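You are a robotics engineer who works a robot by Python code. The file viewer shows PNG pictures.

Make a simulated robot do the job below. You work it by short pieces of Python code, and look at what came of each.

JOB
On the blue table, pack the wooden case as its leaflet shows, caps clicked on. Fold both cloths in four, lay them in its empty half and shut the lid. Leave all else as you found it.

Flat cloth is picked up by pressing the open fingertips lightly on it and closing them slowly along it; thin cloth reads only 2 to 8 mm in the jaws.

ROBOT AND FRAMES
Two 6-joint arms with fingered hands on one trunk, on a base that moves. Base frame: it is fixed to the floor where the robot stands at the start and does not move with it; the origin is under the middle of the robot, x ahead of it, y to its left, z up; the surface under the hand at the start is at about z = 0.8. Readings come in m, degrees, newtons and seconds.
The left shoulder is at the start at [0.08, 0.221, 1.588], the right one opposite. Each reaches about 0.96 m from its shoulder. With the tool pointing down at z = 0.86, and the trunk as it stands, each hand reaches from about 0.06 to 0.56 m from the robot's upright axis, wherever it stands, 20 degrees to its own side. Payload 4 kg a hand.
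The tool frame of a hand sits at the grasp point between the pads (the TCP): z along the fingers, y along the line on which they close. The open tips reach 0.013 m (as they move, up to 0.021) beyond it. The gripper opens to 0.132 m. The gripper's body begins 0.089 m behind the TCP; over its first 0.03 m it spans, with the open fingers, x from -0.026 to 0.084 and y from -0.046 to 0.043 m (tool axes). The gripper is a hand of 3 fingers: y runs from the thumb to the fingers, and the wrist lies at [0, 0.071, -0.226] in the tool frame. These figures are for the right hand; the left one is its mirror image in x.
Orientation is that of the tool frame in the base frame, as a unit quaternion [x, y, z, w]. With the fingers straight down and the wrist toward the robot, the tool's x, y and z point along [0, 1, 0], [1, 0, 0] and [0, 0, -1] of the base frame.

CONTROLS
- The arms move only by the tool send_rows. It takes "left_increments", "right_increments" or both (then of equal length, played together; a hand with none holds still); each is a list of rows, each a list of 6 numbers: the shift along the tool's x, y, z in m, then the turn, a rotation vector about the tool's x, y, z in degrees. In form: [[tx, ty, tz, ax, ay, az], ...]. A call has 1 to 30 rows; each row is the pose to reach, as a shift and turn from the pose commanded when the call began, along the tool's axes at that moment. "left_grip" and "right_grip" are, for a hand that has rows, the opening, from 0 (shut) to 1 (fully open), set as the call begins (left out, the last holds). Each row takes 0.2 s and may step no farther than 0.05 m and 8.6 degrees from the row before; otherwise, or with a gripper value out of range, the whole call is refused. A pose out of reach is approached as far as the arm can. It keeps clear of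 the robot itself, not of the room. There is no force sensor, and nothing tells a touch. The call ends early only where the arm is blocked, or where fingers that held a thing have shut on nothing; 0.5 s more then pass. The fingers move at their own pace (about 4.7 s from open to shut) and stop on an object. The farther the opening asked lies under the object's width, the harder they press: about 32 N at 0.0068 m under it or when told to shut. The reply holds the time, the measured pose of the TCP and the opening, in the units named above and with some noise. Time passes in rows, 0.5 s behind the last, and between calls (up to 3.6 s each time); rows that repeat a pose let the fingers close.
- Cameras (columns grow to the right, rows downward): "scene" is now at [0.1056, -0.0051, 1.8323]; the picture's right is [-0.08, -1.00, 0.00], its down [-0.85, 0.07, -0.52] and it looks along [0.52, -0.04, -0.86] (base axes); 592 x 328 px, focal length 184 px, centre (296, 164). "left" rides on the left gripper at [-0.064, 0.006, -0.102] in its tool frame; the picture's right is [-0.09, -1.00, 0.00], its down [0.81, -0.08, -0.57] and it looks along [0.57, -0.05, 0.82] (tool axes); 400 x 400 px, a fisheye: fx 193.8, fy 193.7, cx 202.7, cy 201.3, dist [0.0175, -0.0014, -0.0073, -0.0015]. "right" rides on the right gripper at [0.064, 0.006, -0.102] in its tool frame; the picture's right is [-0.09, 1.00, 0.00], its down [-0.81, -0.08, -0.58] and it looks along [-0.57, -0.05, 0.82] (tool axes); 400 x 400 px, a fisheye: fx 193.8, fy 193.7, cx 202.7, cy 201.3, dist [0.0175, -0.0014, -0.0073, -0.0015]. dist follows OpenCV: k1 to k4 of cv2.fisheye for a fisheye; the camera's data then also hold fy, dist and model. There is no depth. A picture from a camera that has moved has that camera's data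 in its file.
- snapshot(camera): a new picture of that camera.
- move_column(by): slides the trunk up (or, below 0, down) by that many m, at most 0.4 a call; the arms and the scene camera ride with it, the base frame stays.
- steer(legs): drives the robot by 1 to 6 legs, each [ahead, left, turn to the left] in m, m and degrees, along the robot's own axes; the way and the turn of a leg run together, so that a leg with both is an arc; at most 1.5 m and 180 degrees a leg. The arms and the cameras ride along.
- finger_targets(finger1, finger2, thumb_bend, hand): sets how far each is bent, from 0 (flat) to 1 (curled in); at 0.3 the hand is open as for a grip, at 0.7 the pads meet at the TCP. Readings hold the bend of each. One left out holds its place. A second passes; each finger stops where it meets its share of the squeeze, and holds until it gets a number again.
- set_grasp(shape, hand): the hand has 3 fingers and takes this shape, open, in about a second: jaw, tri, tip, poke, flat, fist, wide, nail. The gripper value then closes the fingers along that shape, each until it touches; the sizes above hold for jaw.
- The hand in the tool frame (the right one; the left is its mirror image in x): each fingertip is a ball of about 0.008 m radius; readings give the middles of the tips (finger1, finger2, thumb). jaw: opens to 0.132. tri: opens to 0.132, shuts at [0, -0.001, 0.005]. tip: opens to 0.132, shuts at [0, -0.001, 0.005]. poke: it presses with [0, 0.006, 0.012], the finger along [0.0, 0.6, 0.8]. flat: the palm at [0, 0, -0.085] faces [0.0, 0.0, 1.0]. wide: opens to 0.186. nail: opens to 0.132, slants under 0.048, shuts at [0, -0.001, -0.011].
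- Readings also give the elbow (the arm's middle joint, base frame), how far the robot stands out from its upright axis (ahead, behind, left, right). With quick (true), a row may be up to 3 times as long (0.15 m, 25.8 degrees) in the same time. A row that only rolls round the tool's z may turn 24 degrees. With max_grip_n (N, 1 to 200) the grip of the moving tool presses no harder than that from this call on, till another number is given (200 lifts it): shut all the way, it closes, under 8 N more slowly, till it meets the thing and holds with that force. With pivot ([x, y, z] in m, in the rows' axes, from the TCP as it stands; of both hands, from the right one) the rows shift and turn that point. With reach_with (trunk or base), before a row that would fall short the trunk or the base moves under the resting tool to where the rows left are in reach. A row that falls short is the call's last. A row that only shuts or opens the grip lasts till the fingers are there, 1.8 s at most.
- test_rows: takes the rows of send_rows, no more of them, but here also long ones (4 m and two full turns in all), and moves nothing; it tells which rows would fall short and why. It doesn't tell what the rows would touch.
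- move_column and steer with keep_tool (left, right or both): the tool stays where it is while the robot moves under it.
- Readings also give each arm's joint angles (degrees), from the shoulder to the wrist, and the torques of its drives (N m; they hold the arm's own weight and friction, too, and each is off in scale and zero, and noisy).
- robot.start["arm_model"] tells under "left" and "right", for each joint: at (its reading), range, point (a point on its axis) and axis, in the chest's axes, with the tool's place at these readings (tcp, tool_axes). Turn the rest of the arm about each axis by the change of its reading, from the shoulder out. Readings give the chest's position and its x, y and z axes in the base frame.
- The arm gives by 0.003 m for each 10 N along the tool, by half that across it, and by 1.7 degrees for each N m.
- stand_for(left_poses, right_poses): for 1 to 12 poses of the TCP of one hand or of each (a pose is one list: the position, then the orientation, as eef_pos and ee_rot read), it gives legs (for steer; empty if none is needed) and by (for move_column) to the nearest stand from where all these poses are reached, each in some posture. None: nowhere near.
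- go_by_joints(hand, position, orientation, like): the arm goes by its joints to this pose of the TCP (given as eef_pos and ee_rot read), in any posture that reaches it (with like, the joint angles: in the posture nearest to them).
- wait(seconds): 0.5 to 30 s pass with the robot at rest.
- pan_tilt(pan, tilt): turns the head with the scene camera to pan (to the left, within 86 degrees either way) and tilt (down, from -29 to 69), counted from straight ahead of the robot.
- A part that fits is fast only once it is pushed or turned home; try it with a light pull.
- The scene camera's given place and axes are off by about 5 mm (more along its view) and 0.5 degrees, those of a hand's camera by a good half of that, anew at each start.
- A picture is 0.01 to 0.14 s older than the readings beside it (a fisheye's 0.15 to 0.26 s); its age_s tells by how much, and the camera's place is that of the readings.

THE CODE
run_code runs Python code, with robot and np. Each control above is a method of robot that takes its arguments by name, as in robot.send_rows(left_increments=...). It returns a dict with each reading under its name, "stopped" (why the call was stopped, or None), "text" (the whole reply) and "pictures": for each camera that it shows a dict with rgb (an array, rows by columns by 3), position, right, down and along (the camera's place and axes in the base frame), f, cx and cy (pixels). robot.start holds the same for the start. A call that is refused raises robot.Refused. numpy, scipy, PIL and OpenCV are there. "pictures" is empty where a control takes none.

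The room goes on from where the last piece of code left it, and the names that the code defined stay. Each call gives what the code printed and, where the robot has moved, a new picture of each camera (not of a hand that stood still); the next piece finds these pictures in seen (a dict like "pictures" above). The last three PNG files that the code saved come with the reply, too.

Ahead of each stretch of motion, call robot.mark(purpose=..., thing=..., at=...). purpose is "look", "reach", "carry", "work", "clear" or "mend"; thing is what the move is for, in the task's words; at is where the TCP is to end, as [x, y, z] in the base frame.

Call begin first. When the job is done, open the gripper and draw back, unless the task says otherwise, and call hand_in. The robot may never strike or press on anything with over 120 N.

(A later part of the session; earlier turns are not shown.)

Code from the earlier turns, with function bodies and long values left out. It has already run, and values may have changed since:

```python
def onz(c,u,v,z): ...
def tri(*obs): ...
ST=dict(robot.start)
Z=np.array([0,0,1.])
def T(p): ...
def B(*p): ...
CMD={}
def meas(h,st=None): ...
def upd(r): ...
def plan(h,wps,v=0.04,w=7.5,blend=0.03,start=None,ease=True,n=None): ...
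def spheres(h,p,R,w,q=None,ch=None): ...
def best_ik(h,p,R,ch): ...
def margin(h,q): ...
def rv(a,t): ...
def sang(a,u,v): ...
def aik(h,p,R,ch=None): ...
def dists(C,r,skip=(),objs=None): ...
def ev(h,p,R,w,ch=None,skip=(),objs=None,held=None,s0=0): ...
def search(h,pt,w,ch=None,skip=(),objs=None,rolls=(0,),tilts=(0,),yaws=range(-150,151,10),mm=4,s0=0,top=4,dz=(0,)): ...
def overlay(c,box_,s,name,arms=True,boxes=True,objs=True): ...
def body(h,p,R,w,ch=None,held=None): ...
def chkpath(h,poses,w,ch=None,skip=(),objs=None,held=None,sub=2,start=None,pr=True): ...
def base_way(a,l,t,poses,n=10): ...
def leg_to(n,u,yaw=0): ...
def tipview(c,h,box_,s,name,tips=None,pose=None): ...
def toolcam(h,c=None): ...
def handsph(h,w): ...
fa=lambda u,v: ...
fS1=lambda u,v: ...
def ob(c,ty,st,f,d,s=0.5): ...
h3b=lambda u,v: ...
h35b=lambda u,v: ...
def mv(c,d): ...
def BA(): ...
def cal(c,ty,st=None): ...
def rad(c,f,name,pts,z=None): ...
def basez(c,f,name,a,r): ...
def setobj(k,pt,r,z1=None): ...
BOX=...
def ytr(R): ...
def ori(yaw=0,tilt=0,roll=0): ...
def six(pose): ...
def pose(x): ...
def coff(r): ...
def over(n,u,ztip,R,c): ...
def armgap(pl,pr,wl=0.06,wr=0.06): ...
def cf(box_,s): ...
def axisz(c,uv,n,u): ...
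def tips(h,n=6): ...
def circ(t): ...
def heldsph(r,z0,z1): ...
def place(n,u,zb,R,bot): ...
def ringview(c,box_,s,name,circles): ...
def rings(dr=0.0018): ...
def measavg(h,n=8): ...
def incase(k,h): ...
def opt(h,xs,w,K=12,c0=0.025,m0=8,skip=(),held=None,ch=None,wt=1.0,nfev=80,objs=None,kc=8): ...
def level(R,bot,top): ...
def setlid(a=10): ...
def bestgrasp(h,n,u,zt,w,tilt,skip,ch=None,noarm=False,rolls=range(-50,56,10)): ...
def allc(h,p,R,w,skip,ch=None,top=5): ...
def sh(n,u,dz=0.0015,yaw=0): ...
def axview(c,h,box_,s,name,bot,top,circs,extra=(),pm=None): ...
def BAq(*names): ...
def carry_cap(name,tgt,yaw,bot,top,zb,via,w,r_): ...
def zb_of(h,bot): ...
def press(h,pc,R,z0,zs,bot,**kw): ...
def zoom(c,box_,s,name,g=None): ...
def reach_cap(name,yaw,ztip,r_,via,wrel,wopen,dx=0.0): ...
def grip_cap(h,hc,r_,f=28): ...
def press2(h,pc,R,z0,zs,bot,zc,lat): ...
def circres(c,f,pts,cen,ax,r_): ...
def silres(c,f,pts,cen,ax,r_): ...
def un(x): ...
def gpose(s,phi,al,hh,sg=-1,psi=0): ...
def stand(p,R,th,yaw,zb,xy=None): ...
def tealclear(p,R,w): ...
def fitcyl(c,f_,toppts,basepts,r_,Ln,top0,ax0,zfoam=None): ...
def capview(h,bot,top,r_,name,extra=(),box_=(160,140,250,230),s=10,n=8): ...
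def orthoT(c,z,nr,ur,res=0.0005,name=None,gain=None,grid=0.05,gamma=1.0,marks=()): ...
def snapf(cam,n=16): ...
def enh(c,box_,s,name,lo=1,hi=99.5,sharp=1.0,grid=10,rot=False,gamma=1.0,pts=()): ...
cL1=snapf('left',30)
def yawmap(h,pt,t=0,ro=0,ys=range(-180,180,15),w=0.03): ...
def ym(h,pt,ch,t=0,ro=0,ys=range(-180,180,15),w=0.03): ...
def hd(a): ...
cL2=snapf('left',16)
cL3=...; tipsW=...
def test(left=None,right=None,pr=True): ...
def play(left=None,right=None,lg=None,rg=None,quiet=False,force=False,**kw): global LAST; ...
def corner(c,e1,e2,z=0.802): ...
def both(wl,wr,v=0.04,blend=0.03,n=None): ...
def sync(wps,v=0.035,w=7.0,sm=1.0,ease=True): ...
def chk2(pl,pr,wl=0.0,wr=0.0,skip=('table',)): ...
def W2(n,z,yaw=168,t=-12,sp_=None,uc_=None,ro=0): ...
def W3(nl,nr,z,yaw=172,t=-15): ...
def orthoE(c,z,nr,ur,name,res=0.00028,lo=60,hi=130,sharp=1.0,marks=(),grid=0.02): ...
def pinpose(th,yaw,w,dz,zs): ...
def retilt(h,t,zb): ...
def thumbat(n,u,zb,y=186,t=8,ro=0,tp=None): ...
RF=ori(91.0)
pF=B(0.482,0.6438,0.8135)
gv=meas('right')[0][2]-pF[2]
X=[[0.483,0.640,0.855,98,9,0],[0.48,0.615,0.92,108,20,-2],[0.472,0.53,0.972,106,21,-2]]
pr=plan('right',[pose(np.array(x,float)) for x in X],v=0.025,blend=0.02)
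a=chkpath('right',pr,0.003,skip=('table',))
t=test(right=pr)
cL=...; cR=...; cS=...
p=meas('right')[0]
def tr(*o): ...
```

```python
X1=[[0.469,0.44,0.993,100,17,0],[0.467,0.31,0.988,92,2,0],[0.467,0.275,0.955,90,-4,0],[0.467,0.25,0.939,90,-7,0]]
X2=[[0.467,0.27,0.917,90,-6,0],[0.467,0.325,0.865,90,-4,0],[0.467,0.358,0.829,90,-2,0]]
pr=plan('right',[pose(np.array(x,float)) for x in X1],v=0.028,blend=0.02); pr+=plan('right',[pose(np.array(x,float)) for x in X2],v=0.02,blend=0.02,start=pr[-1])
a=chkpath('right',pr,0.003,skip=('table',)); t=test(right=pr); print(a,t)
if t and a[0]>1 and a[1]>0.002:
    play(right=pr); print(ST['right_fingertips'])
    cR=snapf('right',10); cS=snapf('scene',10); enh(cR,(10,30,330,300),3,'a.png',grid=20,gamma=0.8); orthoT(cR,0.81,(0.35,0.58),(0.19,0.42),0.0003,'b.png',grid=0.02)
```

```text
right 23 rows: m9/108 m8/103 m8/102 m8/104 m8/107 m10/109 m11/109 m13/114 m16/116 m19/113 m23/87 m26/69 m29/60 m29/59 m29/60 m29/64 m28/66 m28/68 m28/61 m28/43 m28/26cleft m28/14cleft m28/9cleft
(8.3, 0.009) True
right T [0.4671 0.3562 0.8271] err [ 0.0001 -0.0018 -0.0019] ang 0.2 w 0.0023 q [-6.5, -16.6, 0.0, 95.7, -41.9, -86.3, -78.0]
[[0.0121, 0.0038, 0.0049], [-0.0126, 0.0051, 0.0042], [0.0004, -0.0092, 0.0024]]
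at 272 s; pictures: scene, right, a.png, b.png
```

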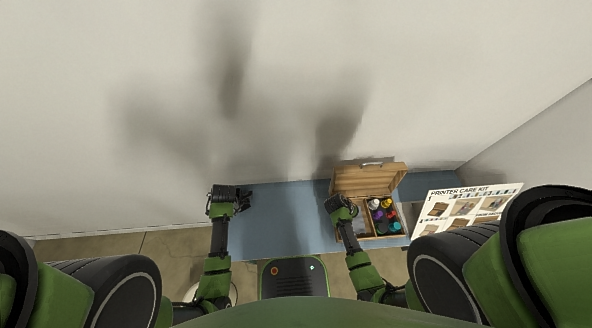

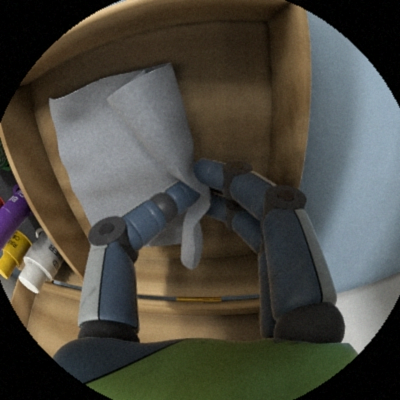

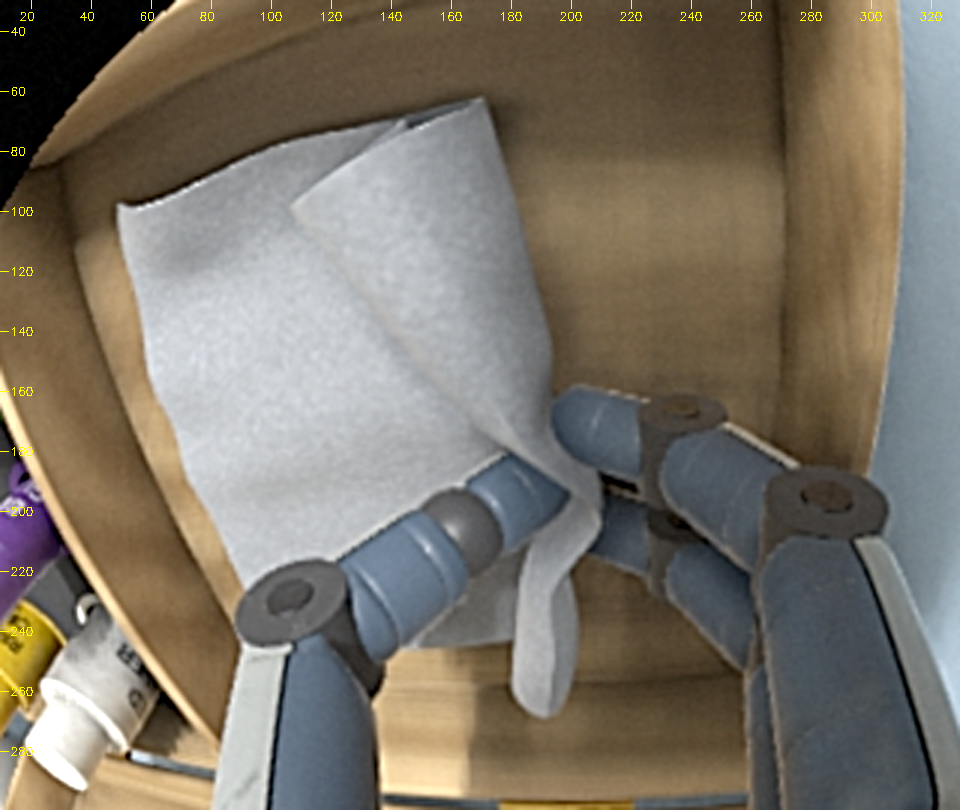

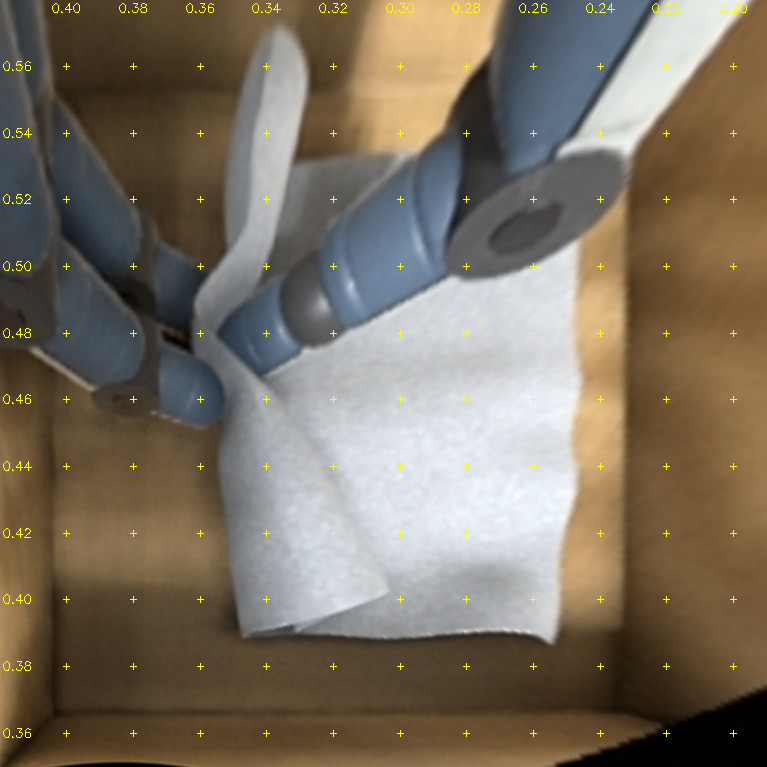

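```python
X=[[0.467,0.358,0.842,90,-18,0],[0.467,0.364,0.856,90,-40,0]]
pr=plan('right',[pose(np.array(x,float)) for x in X],v=0.02,blend=0.01)
a=chkpath('right',pr,0.003,skip=('table',)); t=test(right=pr); print(a,t,allc('right',*pr[-1],0.012,('table',),top=2))
if t and a[0]>1 and a[1]>0.002:
    play(right=pr); print(ST['right_fingertips'])
    cR=snapf('right',10); enh(cR,(40,30,330,300),3,'a.png',grid=20,gamma=0.8); orthoT(cR,0.81,(0.35,0.58),(0.19,0.42),0.0003,'b.png',grid=0.02)
```

```text
right 7 rows: m25/8cleft m20/7cleft m15/6cleft m10/6cleft m5/5cleft m2/5cleft m0/5cleft
(0.9, 0.0051) True ([('cleft', 2, 2), ('cback', 9, 68)], array([ -31.,   -6.,    0.,   74.,  -67., -114.,  -61.]))
at 272 s; pictures: scene
```

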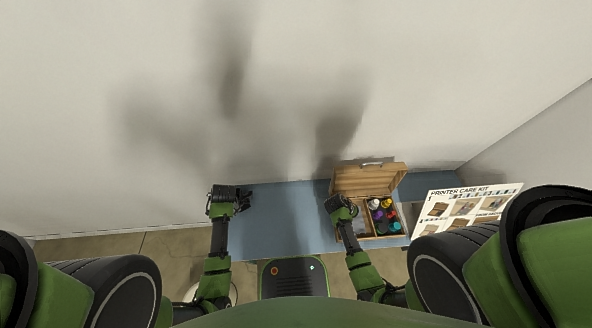

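```python
X=[[0.467,0.359,0.841,91,-17,-1],[0.467,0.366,0.854,93,-35,-3]]
pr=plan('right',[pose(np.array(x,float)) for x in X],v=0.02,blend=0.01)
a=chkpath('right',pr,0.003,skip=('table',)); t=test(right=pr); print(a,t)
if t and a[0]>3 and a[1]>0.002:
    play(right=pr); print(ST['right_fingertips'])
    cR=snapf('right',10); enh(cR,(40,30,330,300),3,'a.png',grid=20,gamma=0.8)
    robot.mark(purpose='clear',thing='light grey cloth, folded in four',at=[float(x) for x in pr[-1][0]])
    r=upd(robot.finger_targets(thumb_bend=0.53,finger1=0.70,finger2=0.70,hand='right')); print(r['right_fingertips'])
    cR=snapf('right',10); enh(cR,(40,30,330,300),3,'b.png',grid=20,gamma=0.8)
```

```text
right 6 rows: m25/8cleft m21/6cleft m16/5cleft m11/4cleft m8/4cleft m6/4cleft
(6.5, 0.0048) True
right T [0.4677 0.3645 0.8526] err [ 0.0007 -0.0015 -0.0014] ang 0.4 w 0.002 q [-31.5, -10.9, 0.0, 81.6, -65.8, -108.5, -60.5]
[[0.0121, 0.0038, 0.0049], [-0.0123, 0.0047, 0.0046], [0.0004, -0.0092, 0.0024]]
[[0.0125, 0.0057, 0.0051], [-0.0116, 0.0041, 0.005], [-0.0004, -0.0377, 0.0038]]
at 276 s; pictures: scene, right, a.png, b.png
```

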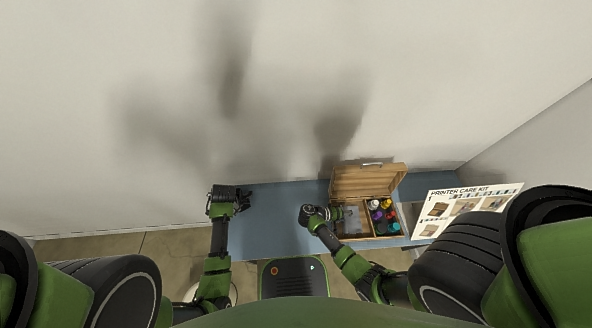

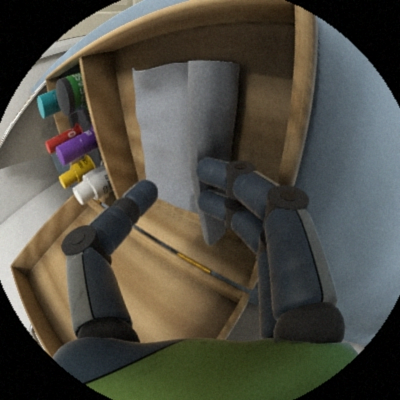

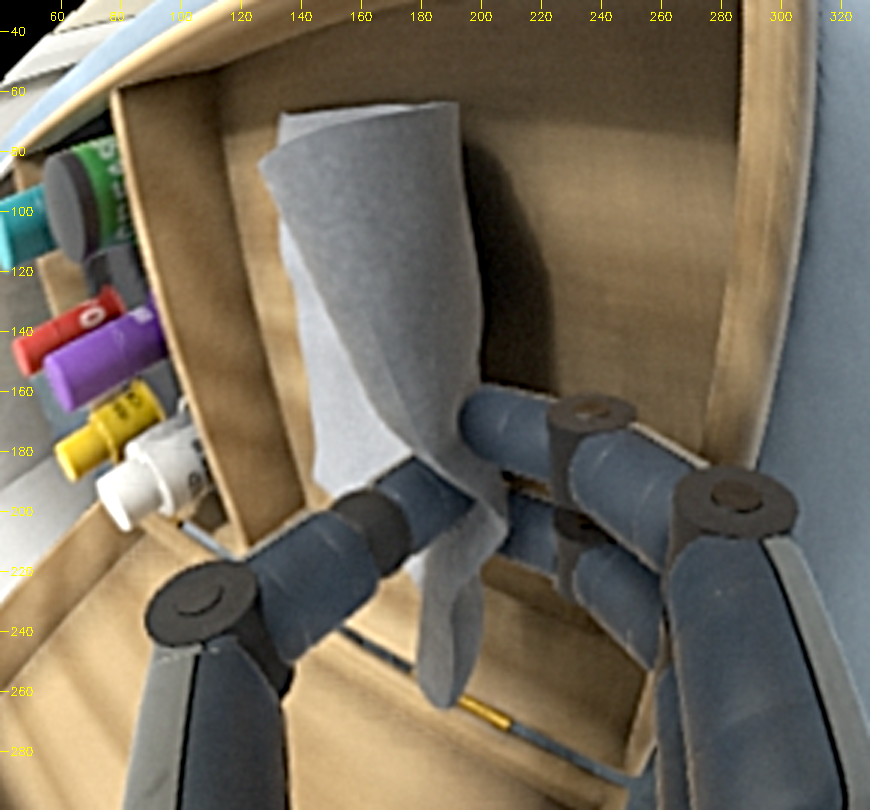

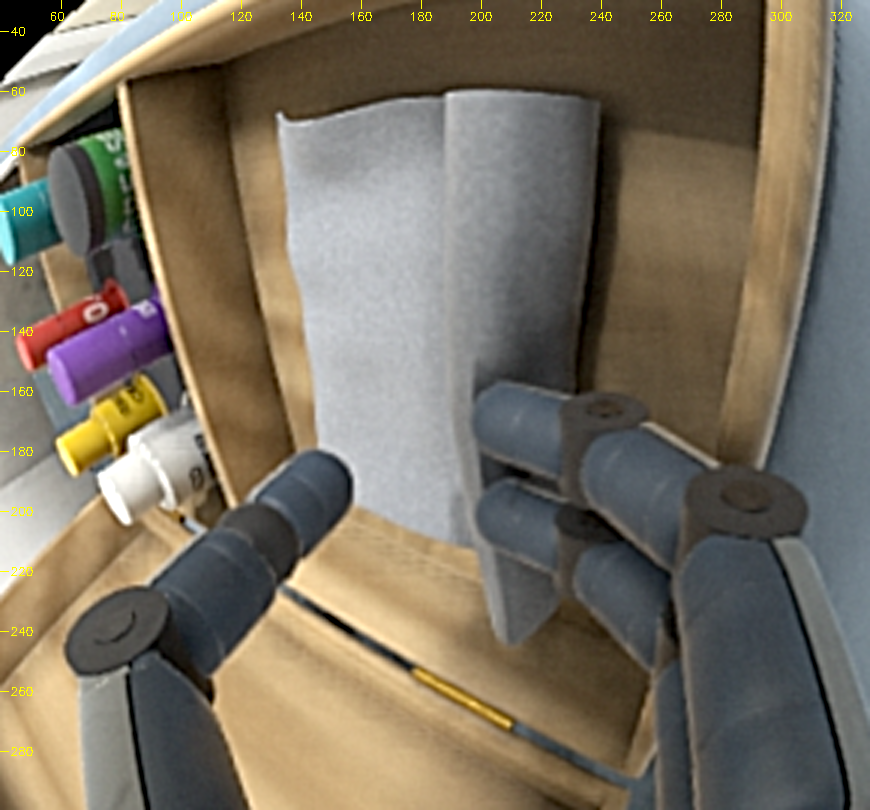

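```python
print([T(x).round(4) for x in tipsW('right')])
for nm,uv in {'foot near':(238,65),'foot mid':(232,150),'foot far':(226,228),'free near':(134,70),'free far':(148,190)}.items(): print(nm,T(onz(cR,*uv,0.812)).round(3))
for nm,uv in {'top near':(188,62),'top mid':(189,150),'top far':(208,244)}.items(): print(nm,[T(onz(cR,*uv,z)).round(3) for z in(0.815,0.825,0.835,0.845)])
cS=snapf('scene',20); enh(cS,(325,190,385,245),14,'a.png'); enh(cR,(170,45,260,255),5,'b.png')
```

```text
[array([0.4553, 0.3663, 0.8443]), array([0.4794, 0.3669, 0.8462]), array([0.4699, 0.3323, 0.8705])]
foot near [0.395 0.372 0.812]
foot mid [0.454 0.369 0.812]
foot far [0.538 0.366 0.812]
free near [0.392 0.273 0.812]
free far [0.532 0.256 0.812]
top near [array([0.392, 0.337, 0.815]), array([0.392, 0.345, 0.825]), array([0.393, 0.352, 0.835]), array([0.393, 0.36 , 0.845])]
top mid [array([0.462, 0.331, 0.815]), array([0.456, 0.34 , 0.825]), array([0.45 , 0.348, 0.835]), array([0.444, 0.356, 0.845])]
top far [array([0.574, 0.346, 0.815]), array([0.558, 0.353, 0.825]), array([0.543, 0.36 , 0.835]), array([0.527, 0.367, 0.845])]
at 276 s; pictures: a.png, b.png
```

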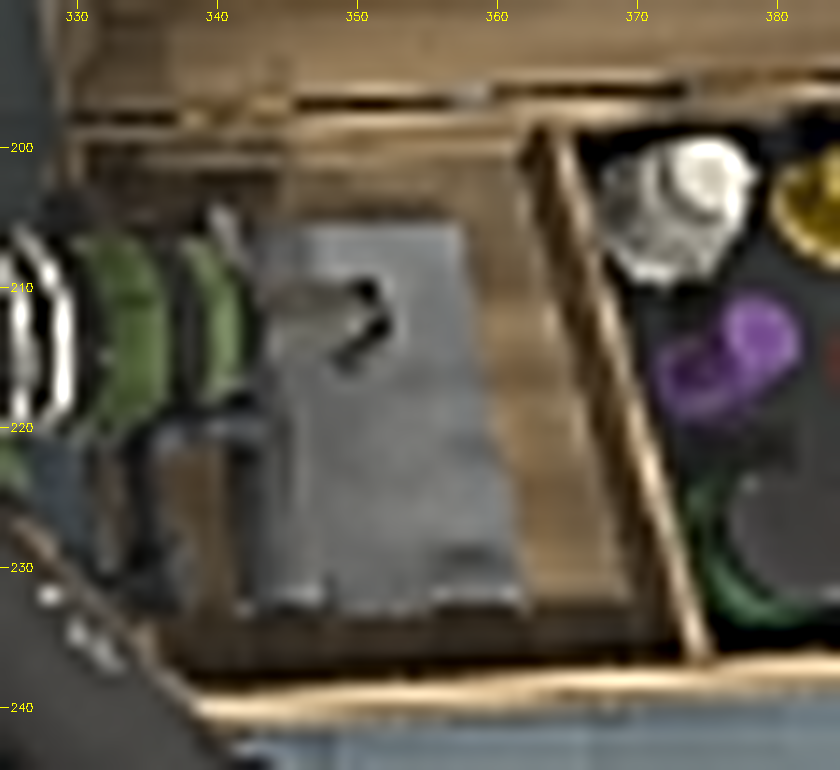

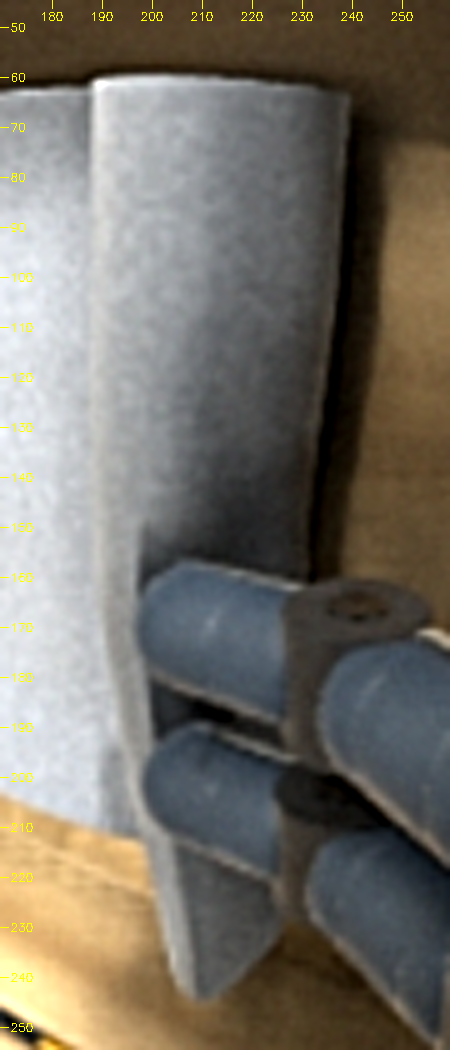

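```python
X=[[0.467,0.370,0.872,92,-30,-2],[0.467,0.335,0.872,90,-5,0]]
pr=plan('right',[pose(np.array(x,float)) for x in X],v=0.02,blend=0.01)
a=chkpath('right',pr,0.003,skip=('table',)); t=test(right=pr); print(a,t)
if t and a[0]>2 and a[1]>0.002:
    play(right=pr); print(ST['right_fingertips'])
    cR=snapf('right',10); enh(cR,(60,50,330,280),4,'a.png',grid=20,gamma=0.8); orthoT(cR,0.812,(0.35,0.58),(0.19,0.42),0.0003,'b.png',grid=0.02)
```

```text
right 6 rows: m6/10cleft m8/18cleft m12/26cleft m17/35 m21/42 m24/48
(6.6, 0.01) True
right T [0.467  0.3343 0.8691] err [ 0.     -0.0007 -0.0029] ang 0.2 w 0.0314 q [-4.2, -18.2, 0.0, 103.4, -44.9, -89.5, -83.8]
[[0.0123, 0.0079, 0.0064], [-0.0118, 0.0075, 0.0046], [-0.0004, -0.0377, 0.0038]]
at 279 s; pictures: scene, right, a.png, b.png
```

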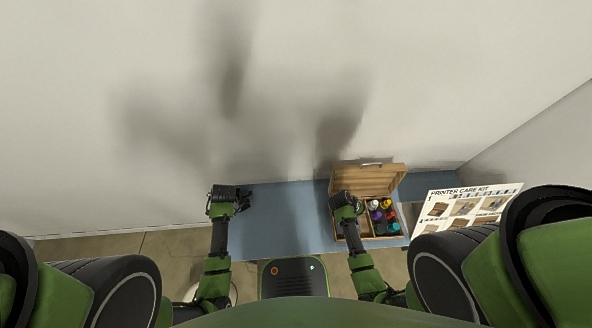

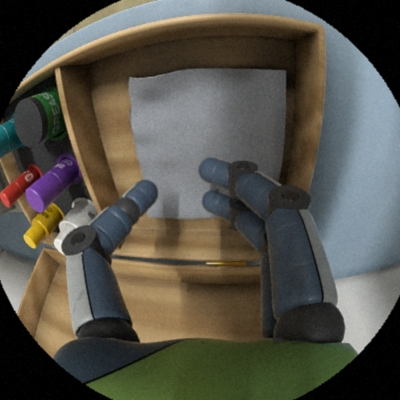

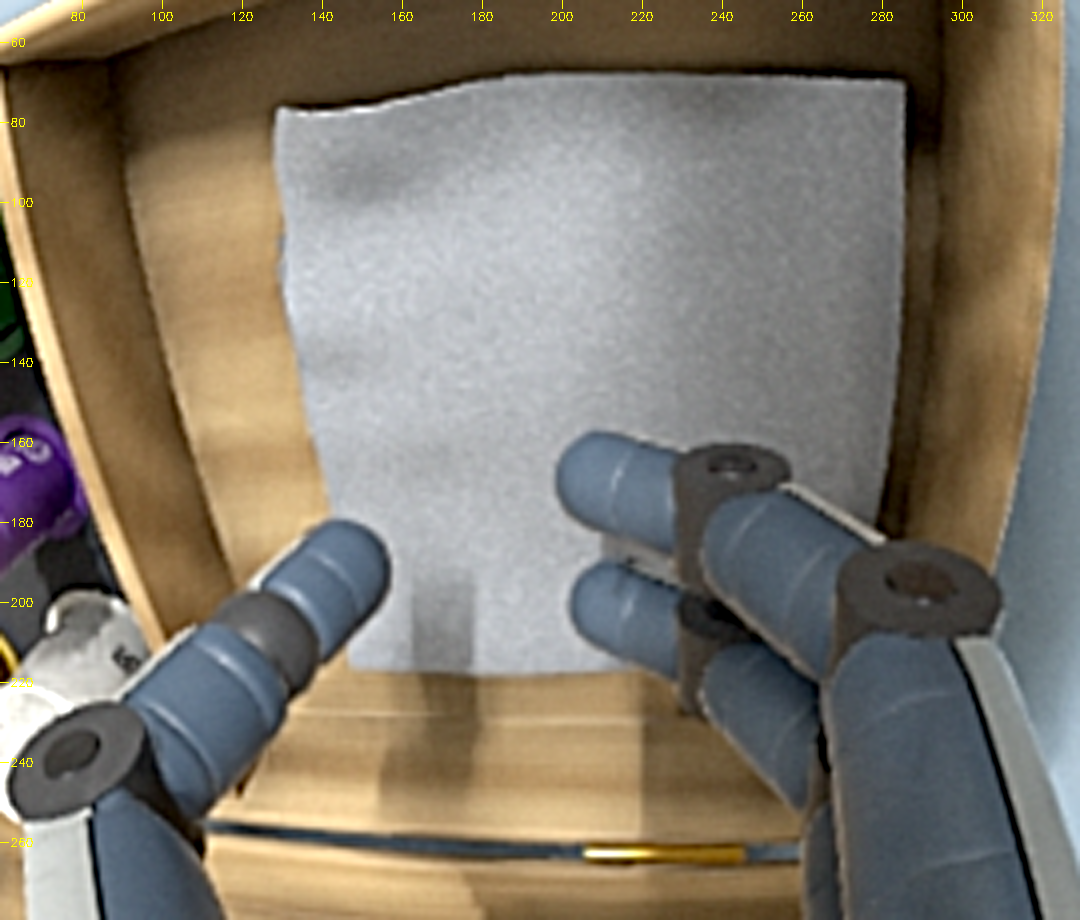

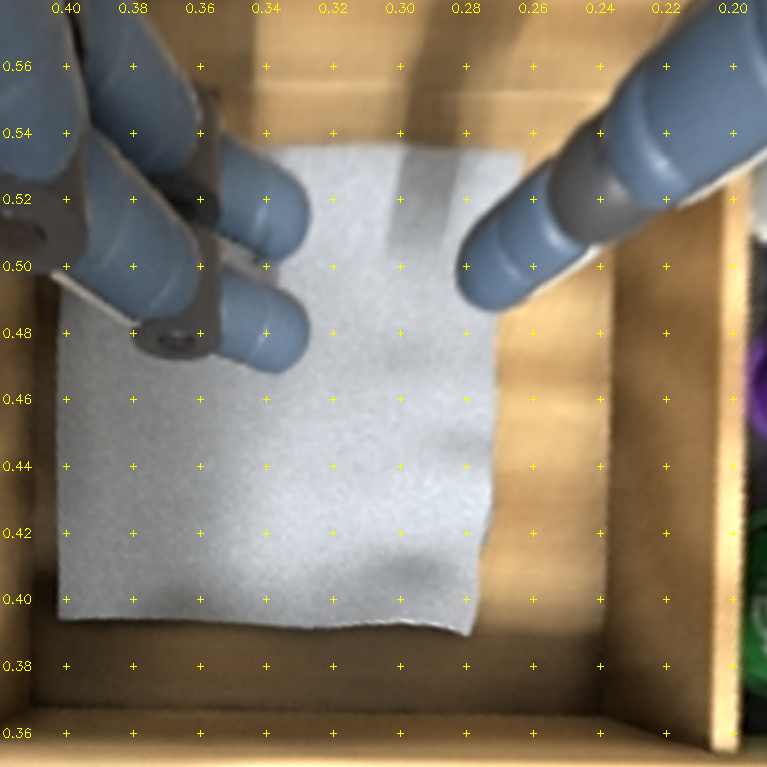

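```python
cLd=snapf('left',40); enh(cLd,(185,85,335,245),6,'a.png',hi=60,gamma=0.7,sharp=1.2)
enh(cL3,(245,125,395,290),6,'b.png',hi=55,gamma=0.7,sharp=1.2)
enh(cL2,(165,205,290,300),8,'c.png',hi=55,gamma=0.7,sharp=1.2,rot=True)
```

```text
at 279 s; pictures: a.png, b.png, c.png
```

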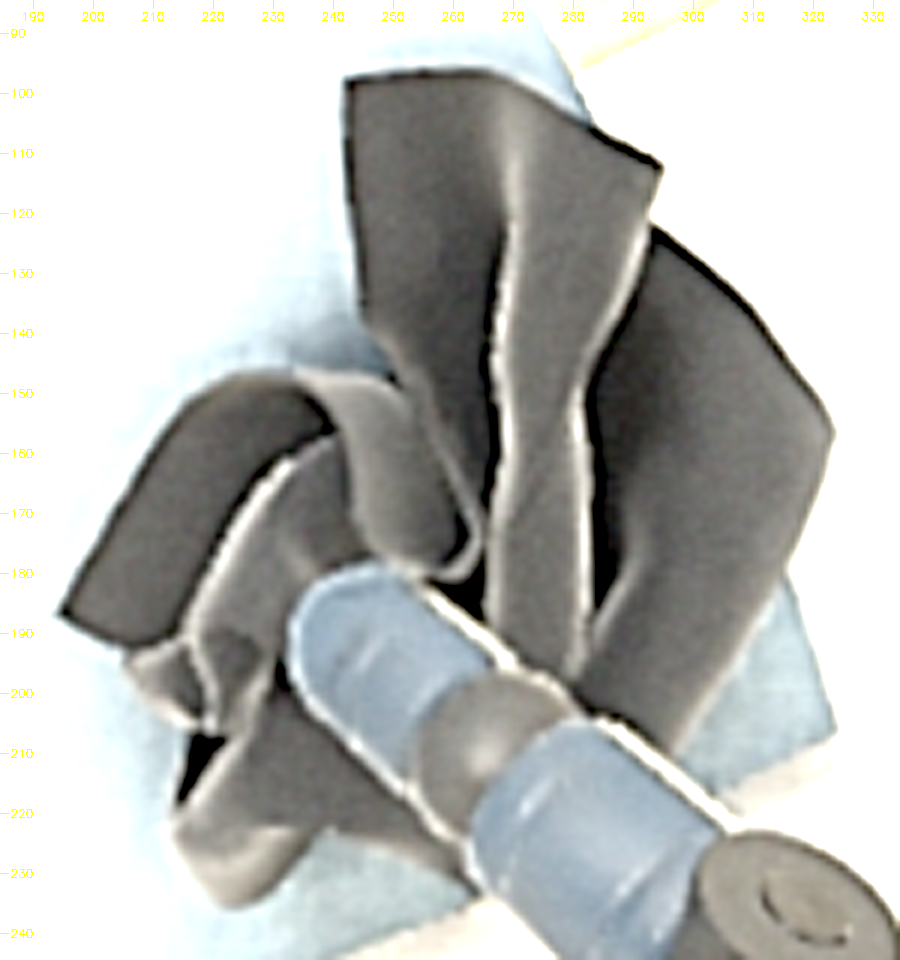

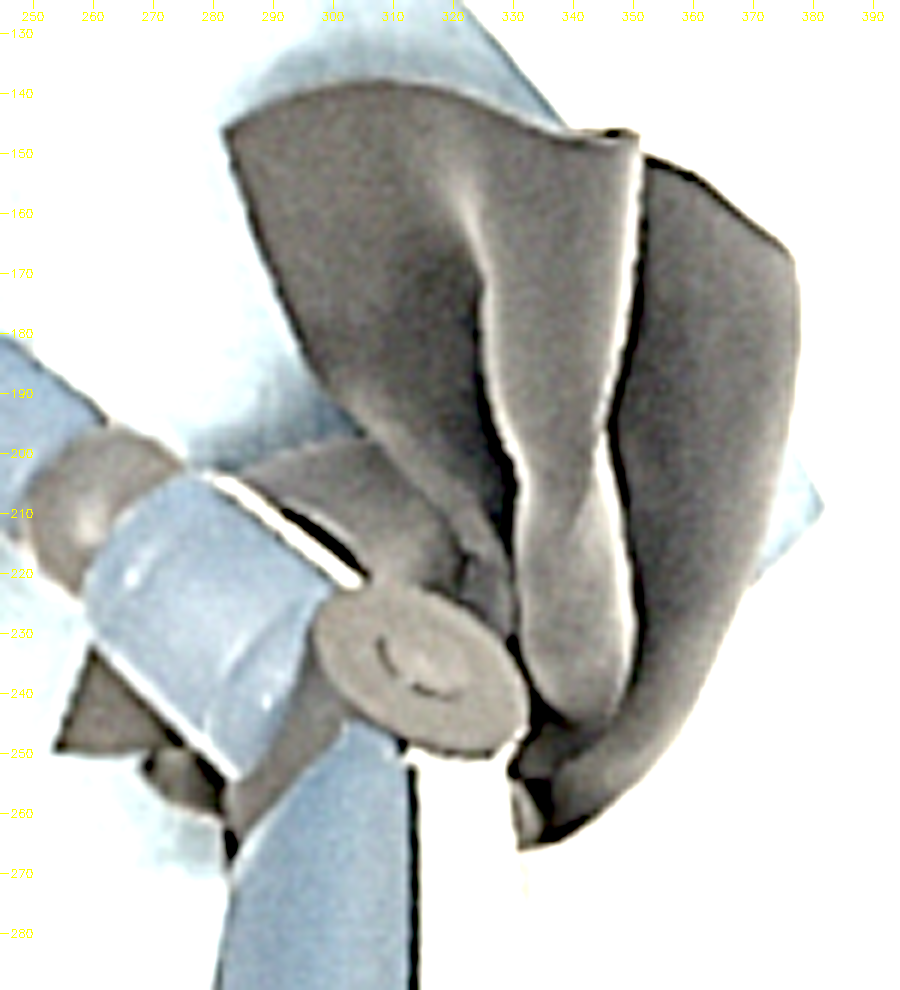

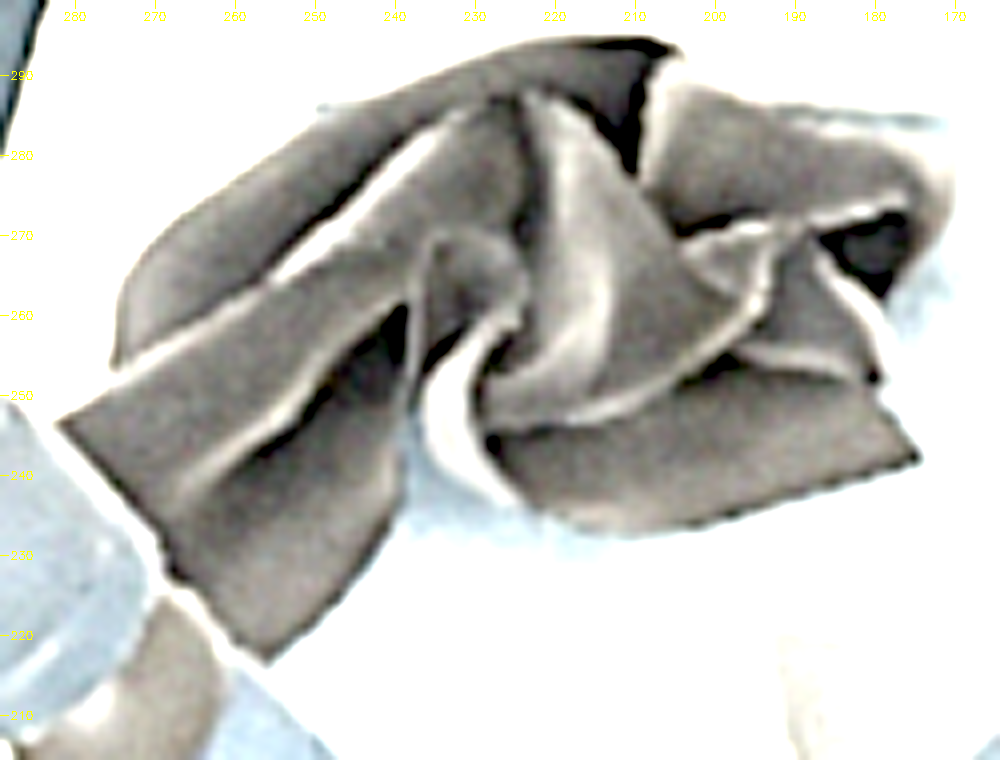

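```python
print('E1',tr((cLd,194,187),(cL2,174.5,242),(cL3,253.5,249.5),(cL1,178,214.5)))
print('E2',tr((cLd,242,97.5),(cL2,256,216.5),(cL3,281.5,146)))
print('E2 ridge end',tr((cLd,295,112),(cL2,282,246),(cL3,351,147)))
print('E2 edge kink',tr((cLd,245.5,139),(cL2,240,239),(cL3,298,188)))
print('E2 side mid',tr((cLd,268,96.5),(cL2,269,232),(cL3,316,138.5)))
print('E1 side pleat',tr((cLd,205,194),(cL2,180,252),(cL3,268,252.5)))
print('E1 edge far',tr((cLd,230,146),(cL2,222,236)))
orthoT(cLd,0.802,(0.47,0.72),(0.78,1.03),0.00025,'a.png',grid=0.02,gamma=0.5,gain=1.6); orthoT(cL2,0.802,(0.47,0.72),(0.78,1.03),0.00025,'b.png',grid=0.02,gamma=0.5,gain=1.6)
print(T(cLd['position']),T(cL2['position']))
```

```text
E1 (array([0.573, 0.829, 0.8  ]), [0.0004, 0.0001, 0.0003, 0.0005])
E2 (array([0.509, 0.941, 0.803]), [0.0029, 0.0051, 0.0024])
E2 ridge end (array([0.545, 0.982, 0.827]), [0.0014, 0.0018, 0.0009])
E2 edge kink (array([0.549, 0.922, 0.809]), [0.0006, 0.0015, 0.0018])
E2 side mid (array([0.521, 0.963, 0.818]), [0.0049, 0.0085, 0.0038])
E1 side pleat (array([0.588, 0.838, 0.807]), [0.0002, 0.0003, 0.0001])
E1 edge far (array([0.55 , 0.899, 0.803]), [0.0023, 0.0023])
[0.4812 0.9319 1.0258] [0.3578 0.8525 0.9955]
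at 279 s; pictures: a.png, b.png
```

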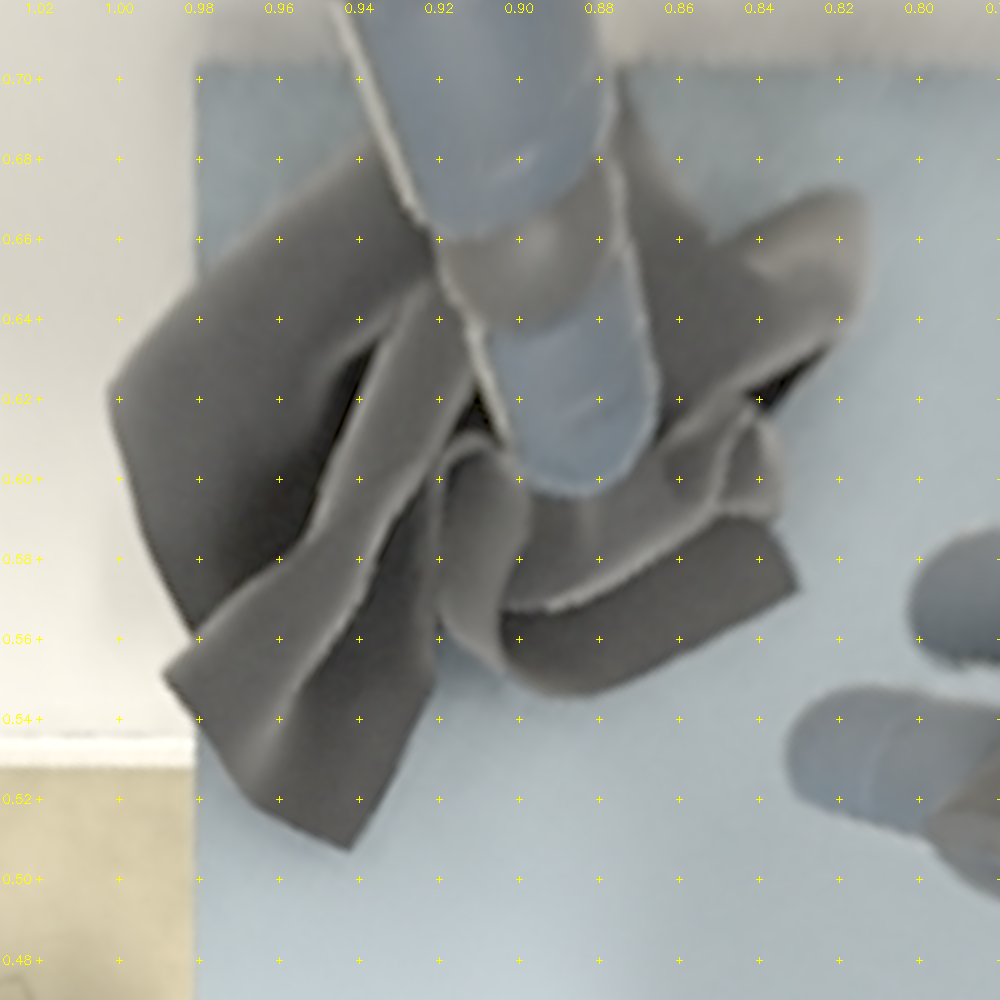

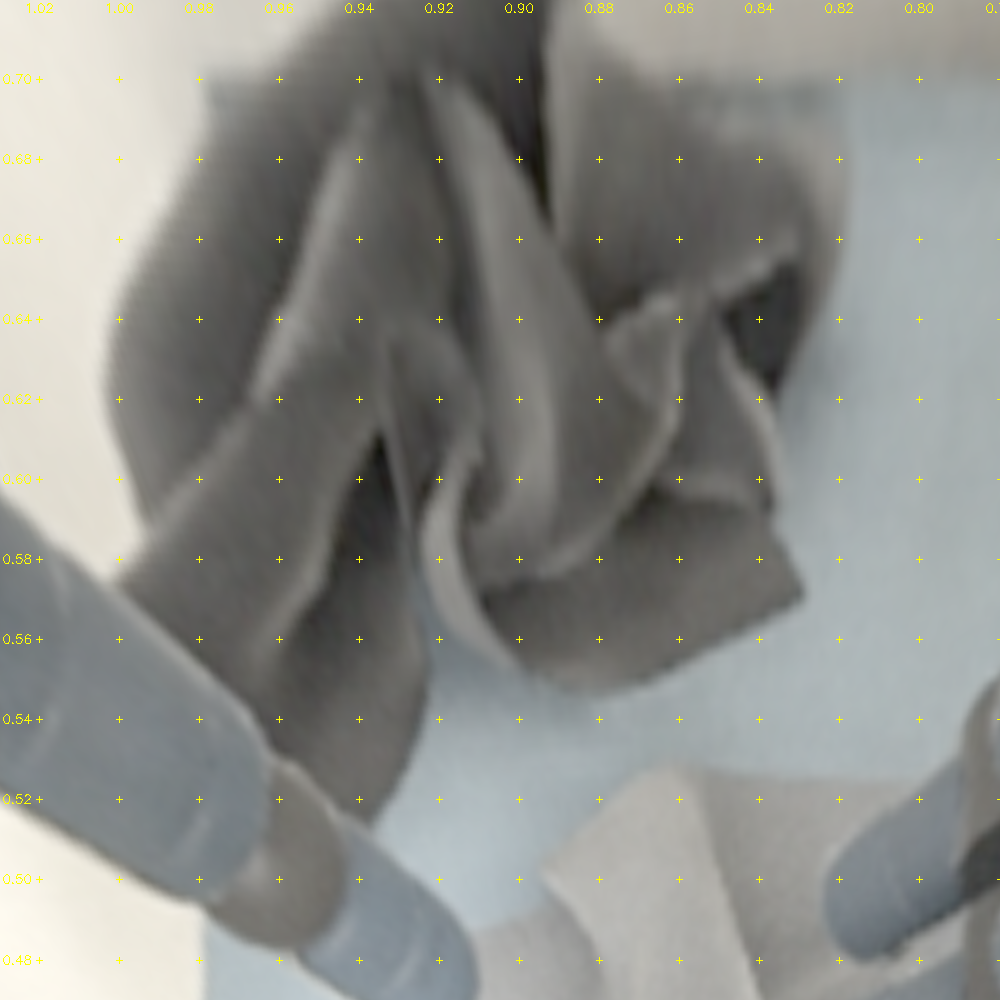

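```python
E2=np.array([0.508,0.942]); E1=np.array([0.573,0.829]); wE=0.005
yE2=-130.0; fm2=E2+0.019*hd(-26)+0.0075*hd(61); cE2=fm2-(wE/2+0.008)*hd(yE2); RE2=ori(yE2)
yE1=-150.0; fm1=E1+0.019*hd(116)+0.006*hd(31); cE1=fm1-(wE/2+0.008)*hd(yE1); RE1=ori(yE1)
print(cE2,cE1,ev('left',B(*cE2,0.8125),RE2,0.03,skip=('table',)),ev('right',B(*cE1,0.8125),RE1,0.03,skip=('table',)),aik('right',B(*cE1,0.8125),RE1)[:2],armgap((B(*cE2,0.8125),RE2),(B(*cE1,0.8125),RE1),0.0,0.03))
xl=six(CMD['left']); xr=six(CMD['right'])
pl,pr=sync([(xl+[0,0.01,-0.005,0,0,0],[0.467,0.36,0.895,100,-3,0]),([0.53,0.93,0.885,-130,2,0],[0.49,0.55,0.895,160,0,0]),([*cE2,0.836,yE2,0,0],[0.55,0.72,0.865,205,0,0])],v=0.04)
ok=chk2(pl,pr,0.034,0.03); print(ok)
if ok:
    robot.mark(purpose='reach',thing='dark grey cloth, two corners',at=[float(x) for x in B(*cE2,0.8125)])
    play(left=pl,right=pr,lg=wE/0.132,rg=wE/0.132); print(ST['left_fingertips'],ST['right_fingertips'])
    cL=snapf('left',16); cR=snapf('right',16)
    enh(cL,(130,90,330,280),5,'a.png',hi=70,gamma=0.7,pts=[B(*T(x)[:2],0.802) for x in tipsW('left')]+[B(*E2,0.802)]); enh(cR,(90,190,260,330),6,'b.png',hi=80,gamma=0.7,pts=[B(*E1,0.802)])
```

```text
[0.5355 0.9483] [0.5789 0.8544] (47.9, 0.1316, 'wall', 18) (31.4, 0.077, 'wall', 18) (array([ -53.2266,   30.8317,    0.    ,   33.4233,  -30.0133,  -30.1471, -135.2974]), np.float64(-0.008406161901257758)) -0.024
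left 18 rows: m35/131 m36/131 m36/132 m37/132 m38/132 m38/133 m39/133 m40/134 m40/134 m41/135 m41/135 m42/134 m42/134 m43/133 m43/132 m44/132 m44/131 m45/131
right 18 rows: m25/34 m26/33 m27/35 m29/37 m31/38 m33/40 m34/51 m37/68 m37/83 m38/101 m40/123 m42/140 m44/136 m39/127 m33/119 m27/111 m21/105 m19/103
gap 0.096 dist [554, 541, 523, 505, 486, 467, 448, 430, 411, 392, 371, 347, 324, 300, 277, 254, 237, 230]
True
left T [0.5355 0.9481 0.8358] err [ 0.     -0.0002 -0.0002] ang 0.3 w 0.0046 q [9.5, -13.6, 0.0, 95.4, -31.0, -53.6, -127.2]
right T [0.5507 0.719  0.863 ] err [ 0.0007 -0.001  -0.002 ] ang 0.6 w 0.0053 q [-45.7, 2.6, 0.0, 83.6, -17.3, -49.5, -152.0]
[[-0.012, 0.0102, 0.0046], [0.0121, 0.0098, 0.0045], [0.0, -0.0111, 0.004]] [[0.0118, 0.0103, 0.0054], [-0.0121, 0.0101, 0.0052], [-0.0003, -0.0117, 0.0035]]
at 284 s; pictures: scene, right, left, a.png, b.png
```

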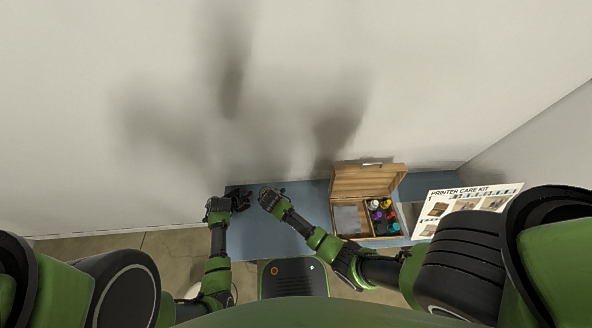

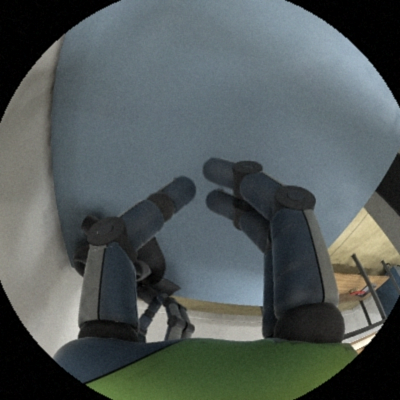

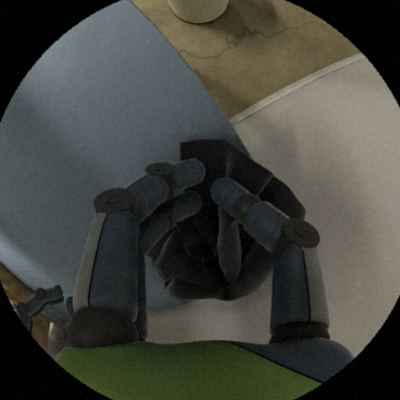

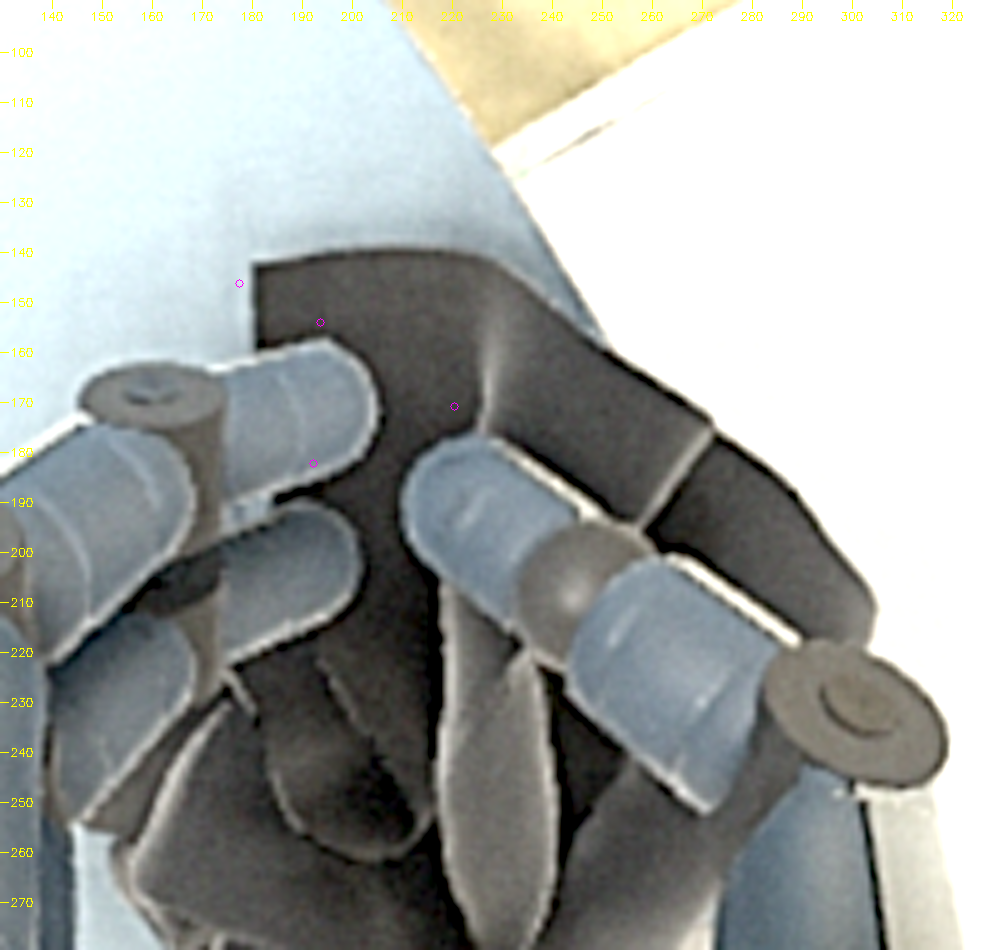

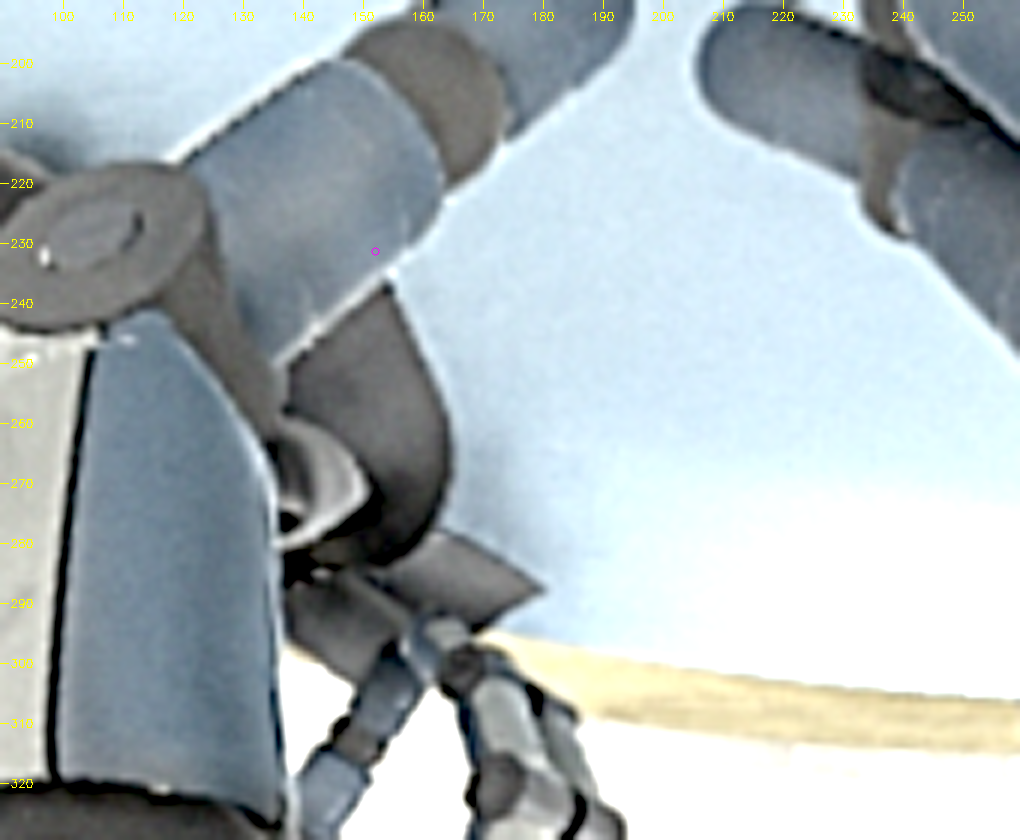

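```python
cE2=cE2+0.0045*hd(yE2)-0.002*hd(yE2+90); pE2=B(*cE2,0.8125)
play(left=[(pE2+Z*0.016,RE2),(pE2+Z*0.008,RE2),(pE2+Z*0.003,RE2),(pE2,RE2)]); print(ST['left_fingertips'],ST['left_bend'])
cL=snapf('left',10); enh(cL,(130,110,330,280),4,'a.png',hi=70,gamma=0.7)
robot.mark(purpose='work',thing='dark grey cloth, left corner',at=[float(x) for x in pE2])
r=upd(robot.finger_targets(thumb_bend=0.53,hand='left')); print(r['left_fingertips'],r['left_bend'],T(meas('left')[0]-pE2))
cL=snapf('left',10); enh(cL,(130,110,330,280),4,'b.png',hi=70,gamma=0.7)
```

```text
left T [0.5312 0.946  0.8151] err [ 0.0001 -0.0001  0.0026] ang 0.3 w 0.005 q [9.2, -13.4, 0.0, 91.5, -32.7, -50.7, -124.5]
[[-0.012, 0.0102, 0.0046], [0.0121, 0.0098, 0.0045], [0.0, -0.0111, 0.004]] [0.69, 0.69, 0.68]
[[-0.012, 0.0102, 0.0046], [0.0121, 0.0098, 0.0045], [-0.0007, -0.0353, 0.0032]] [0.69, 0.69, 0.54] [ 0.0007 -0.0001  0.002 ]
at 286 s; pictures: scene, left, a.png, b.png
```

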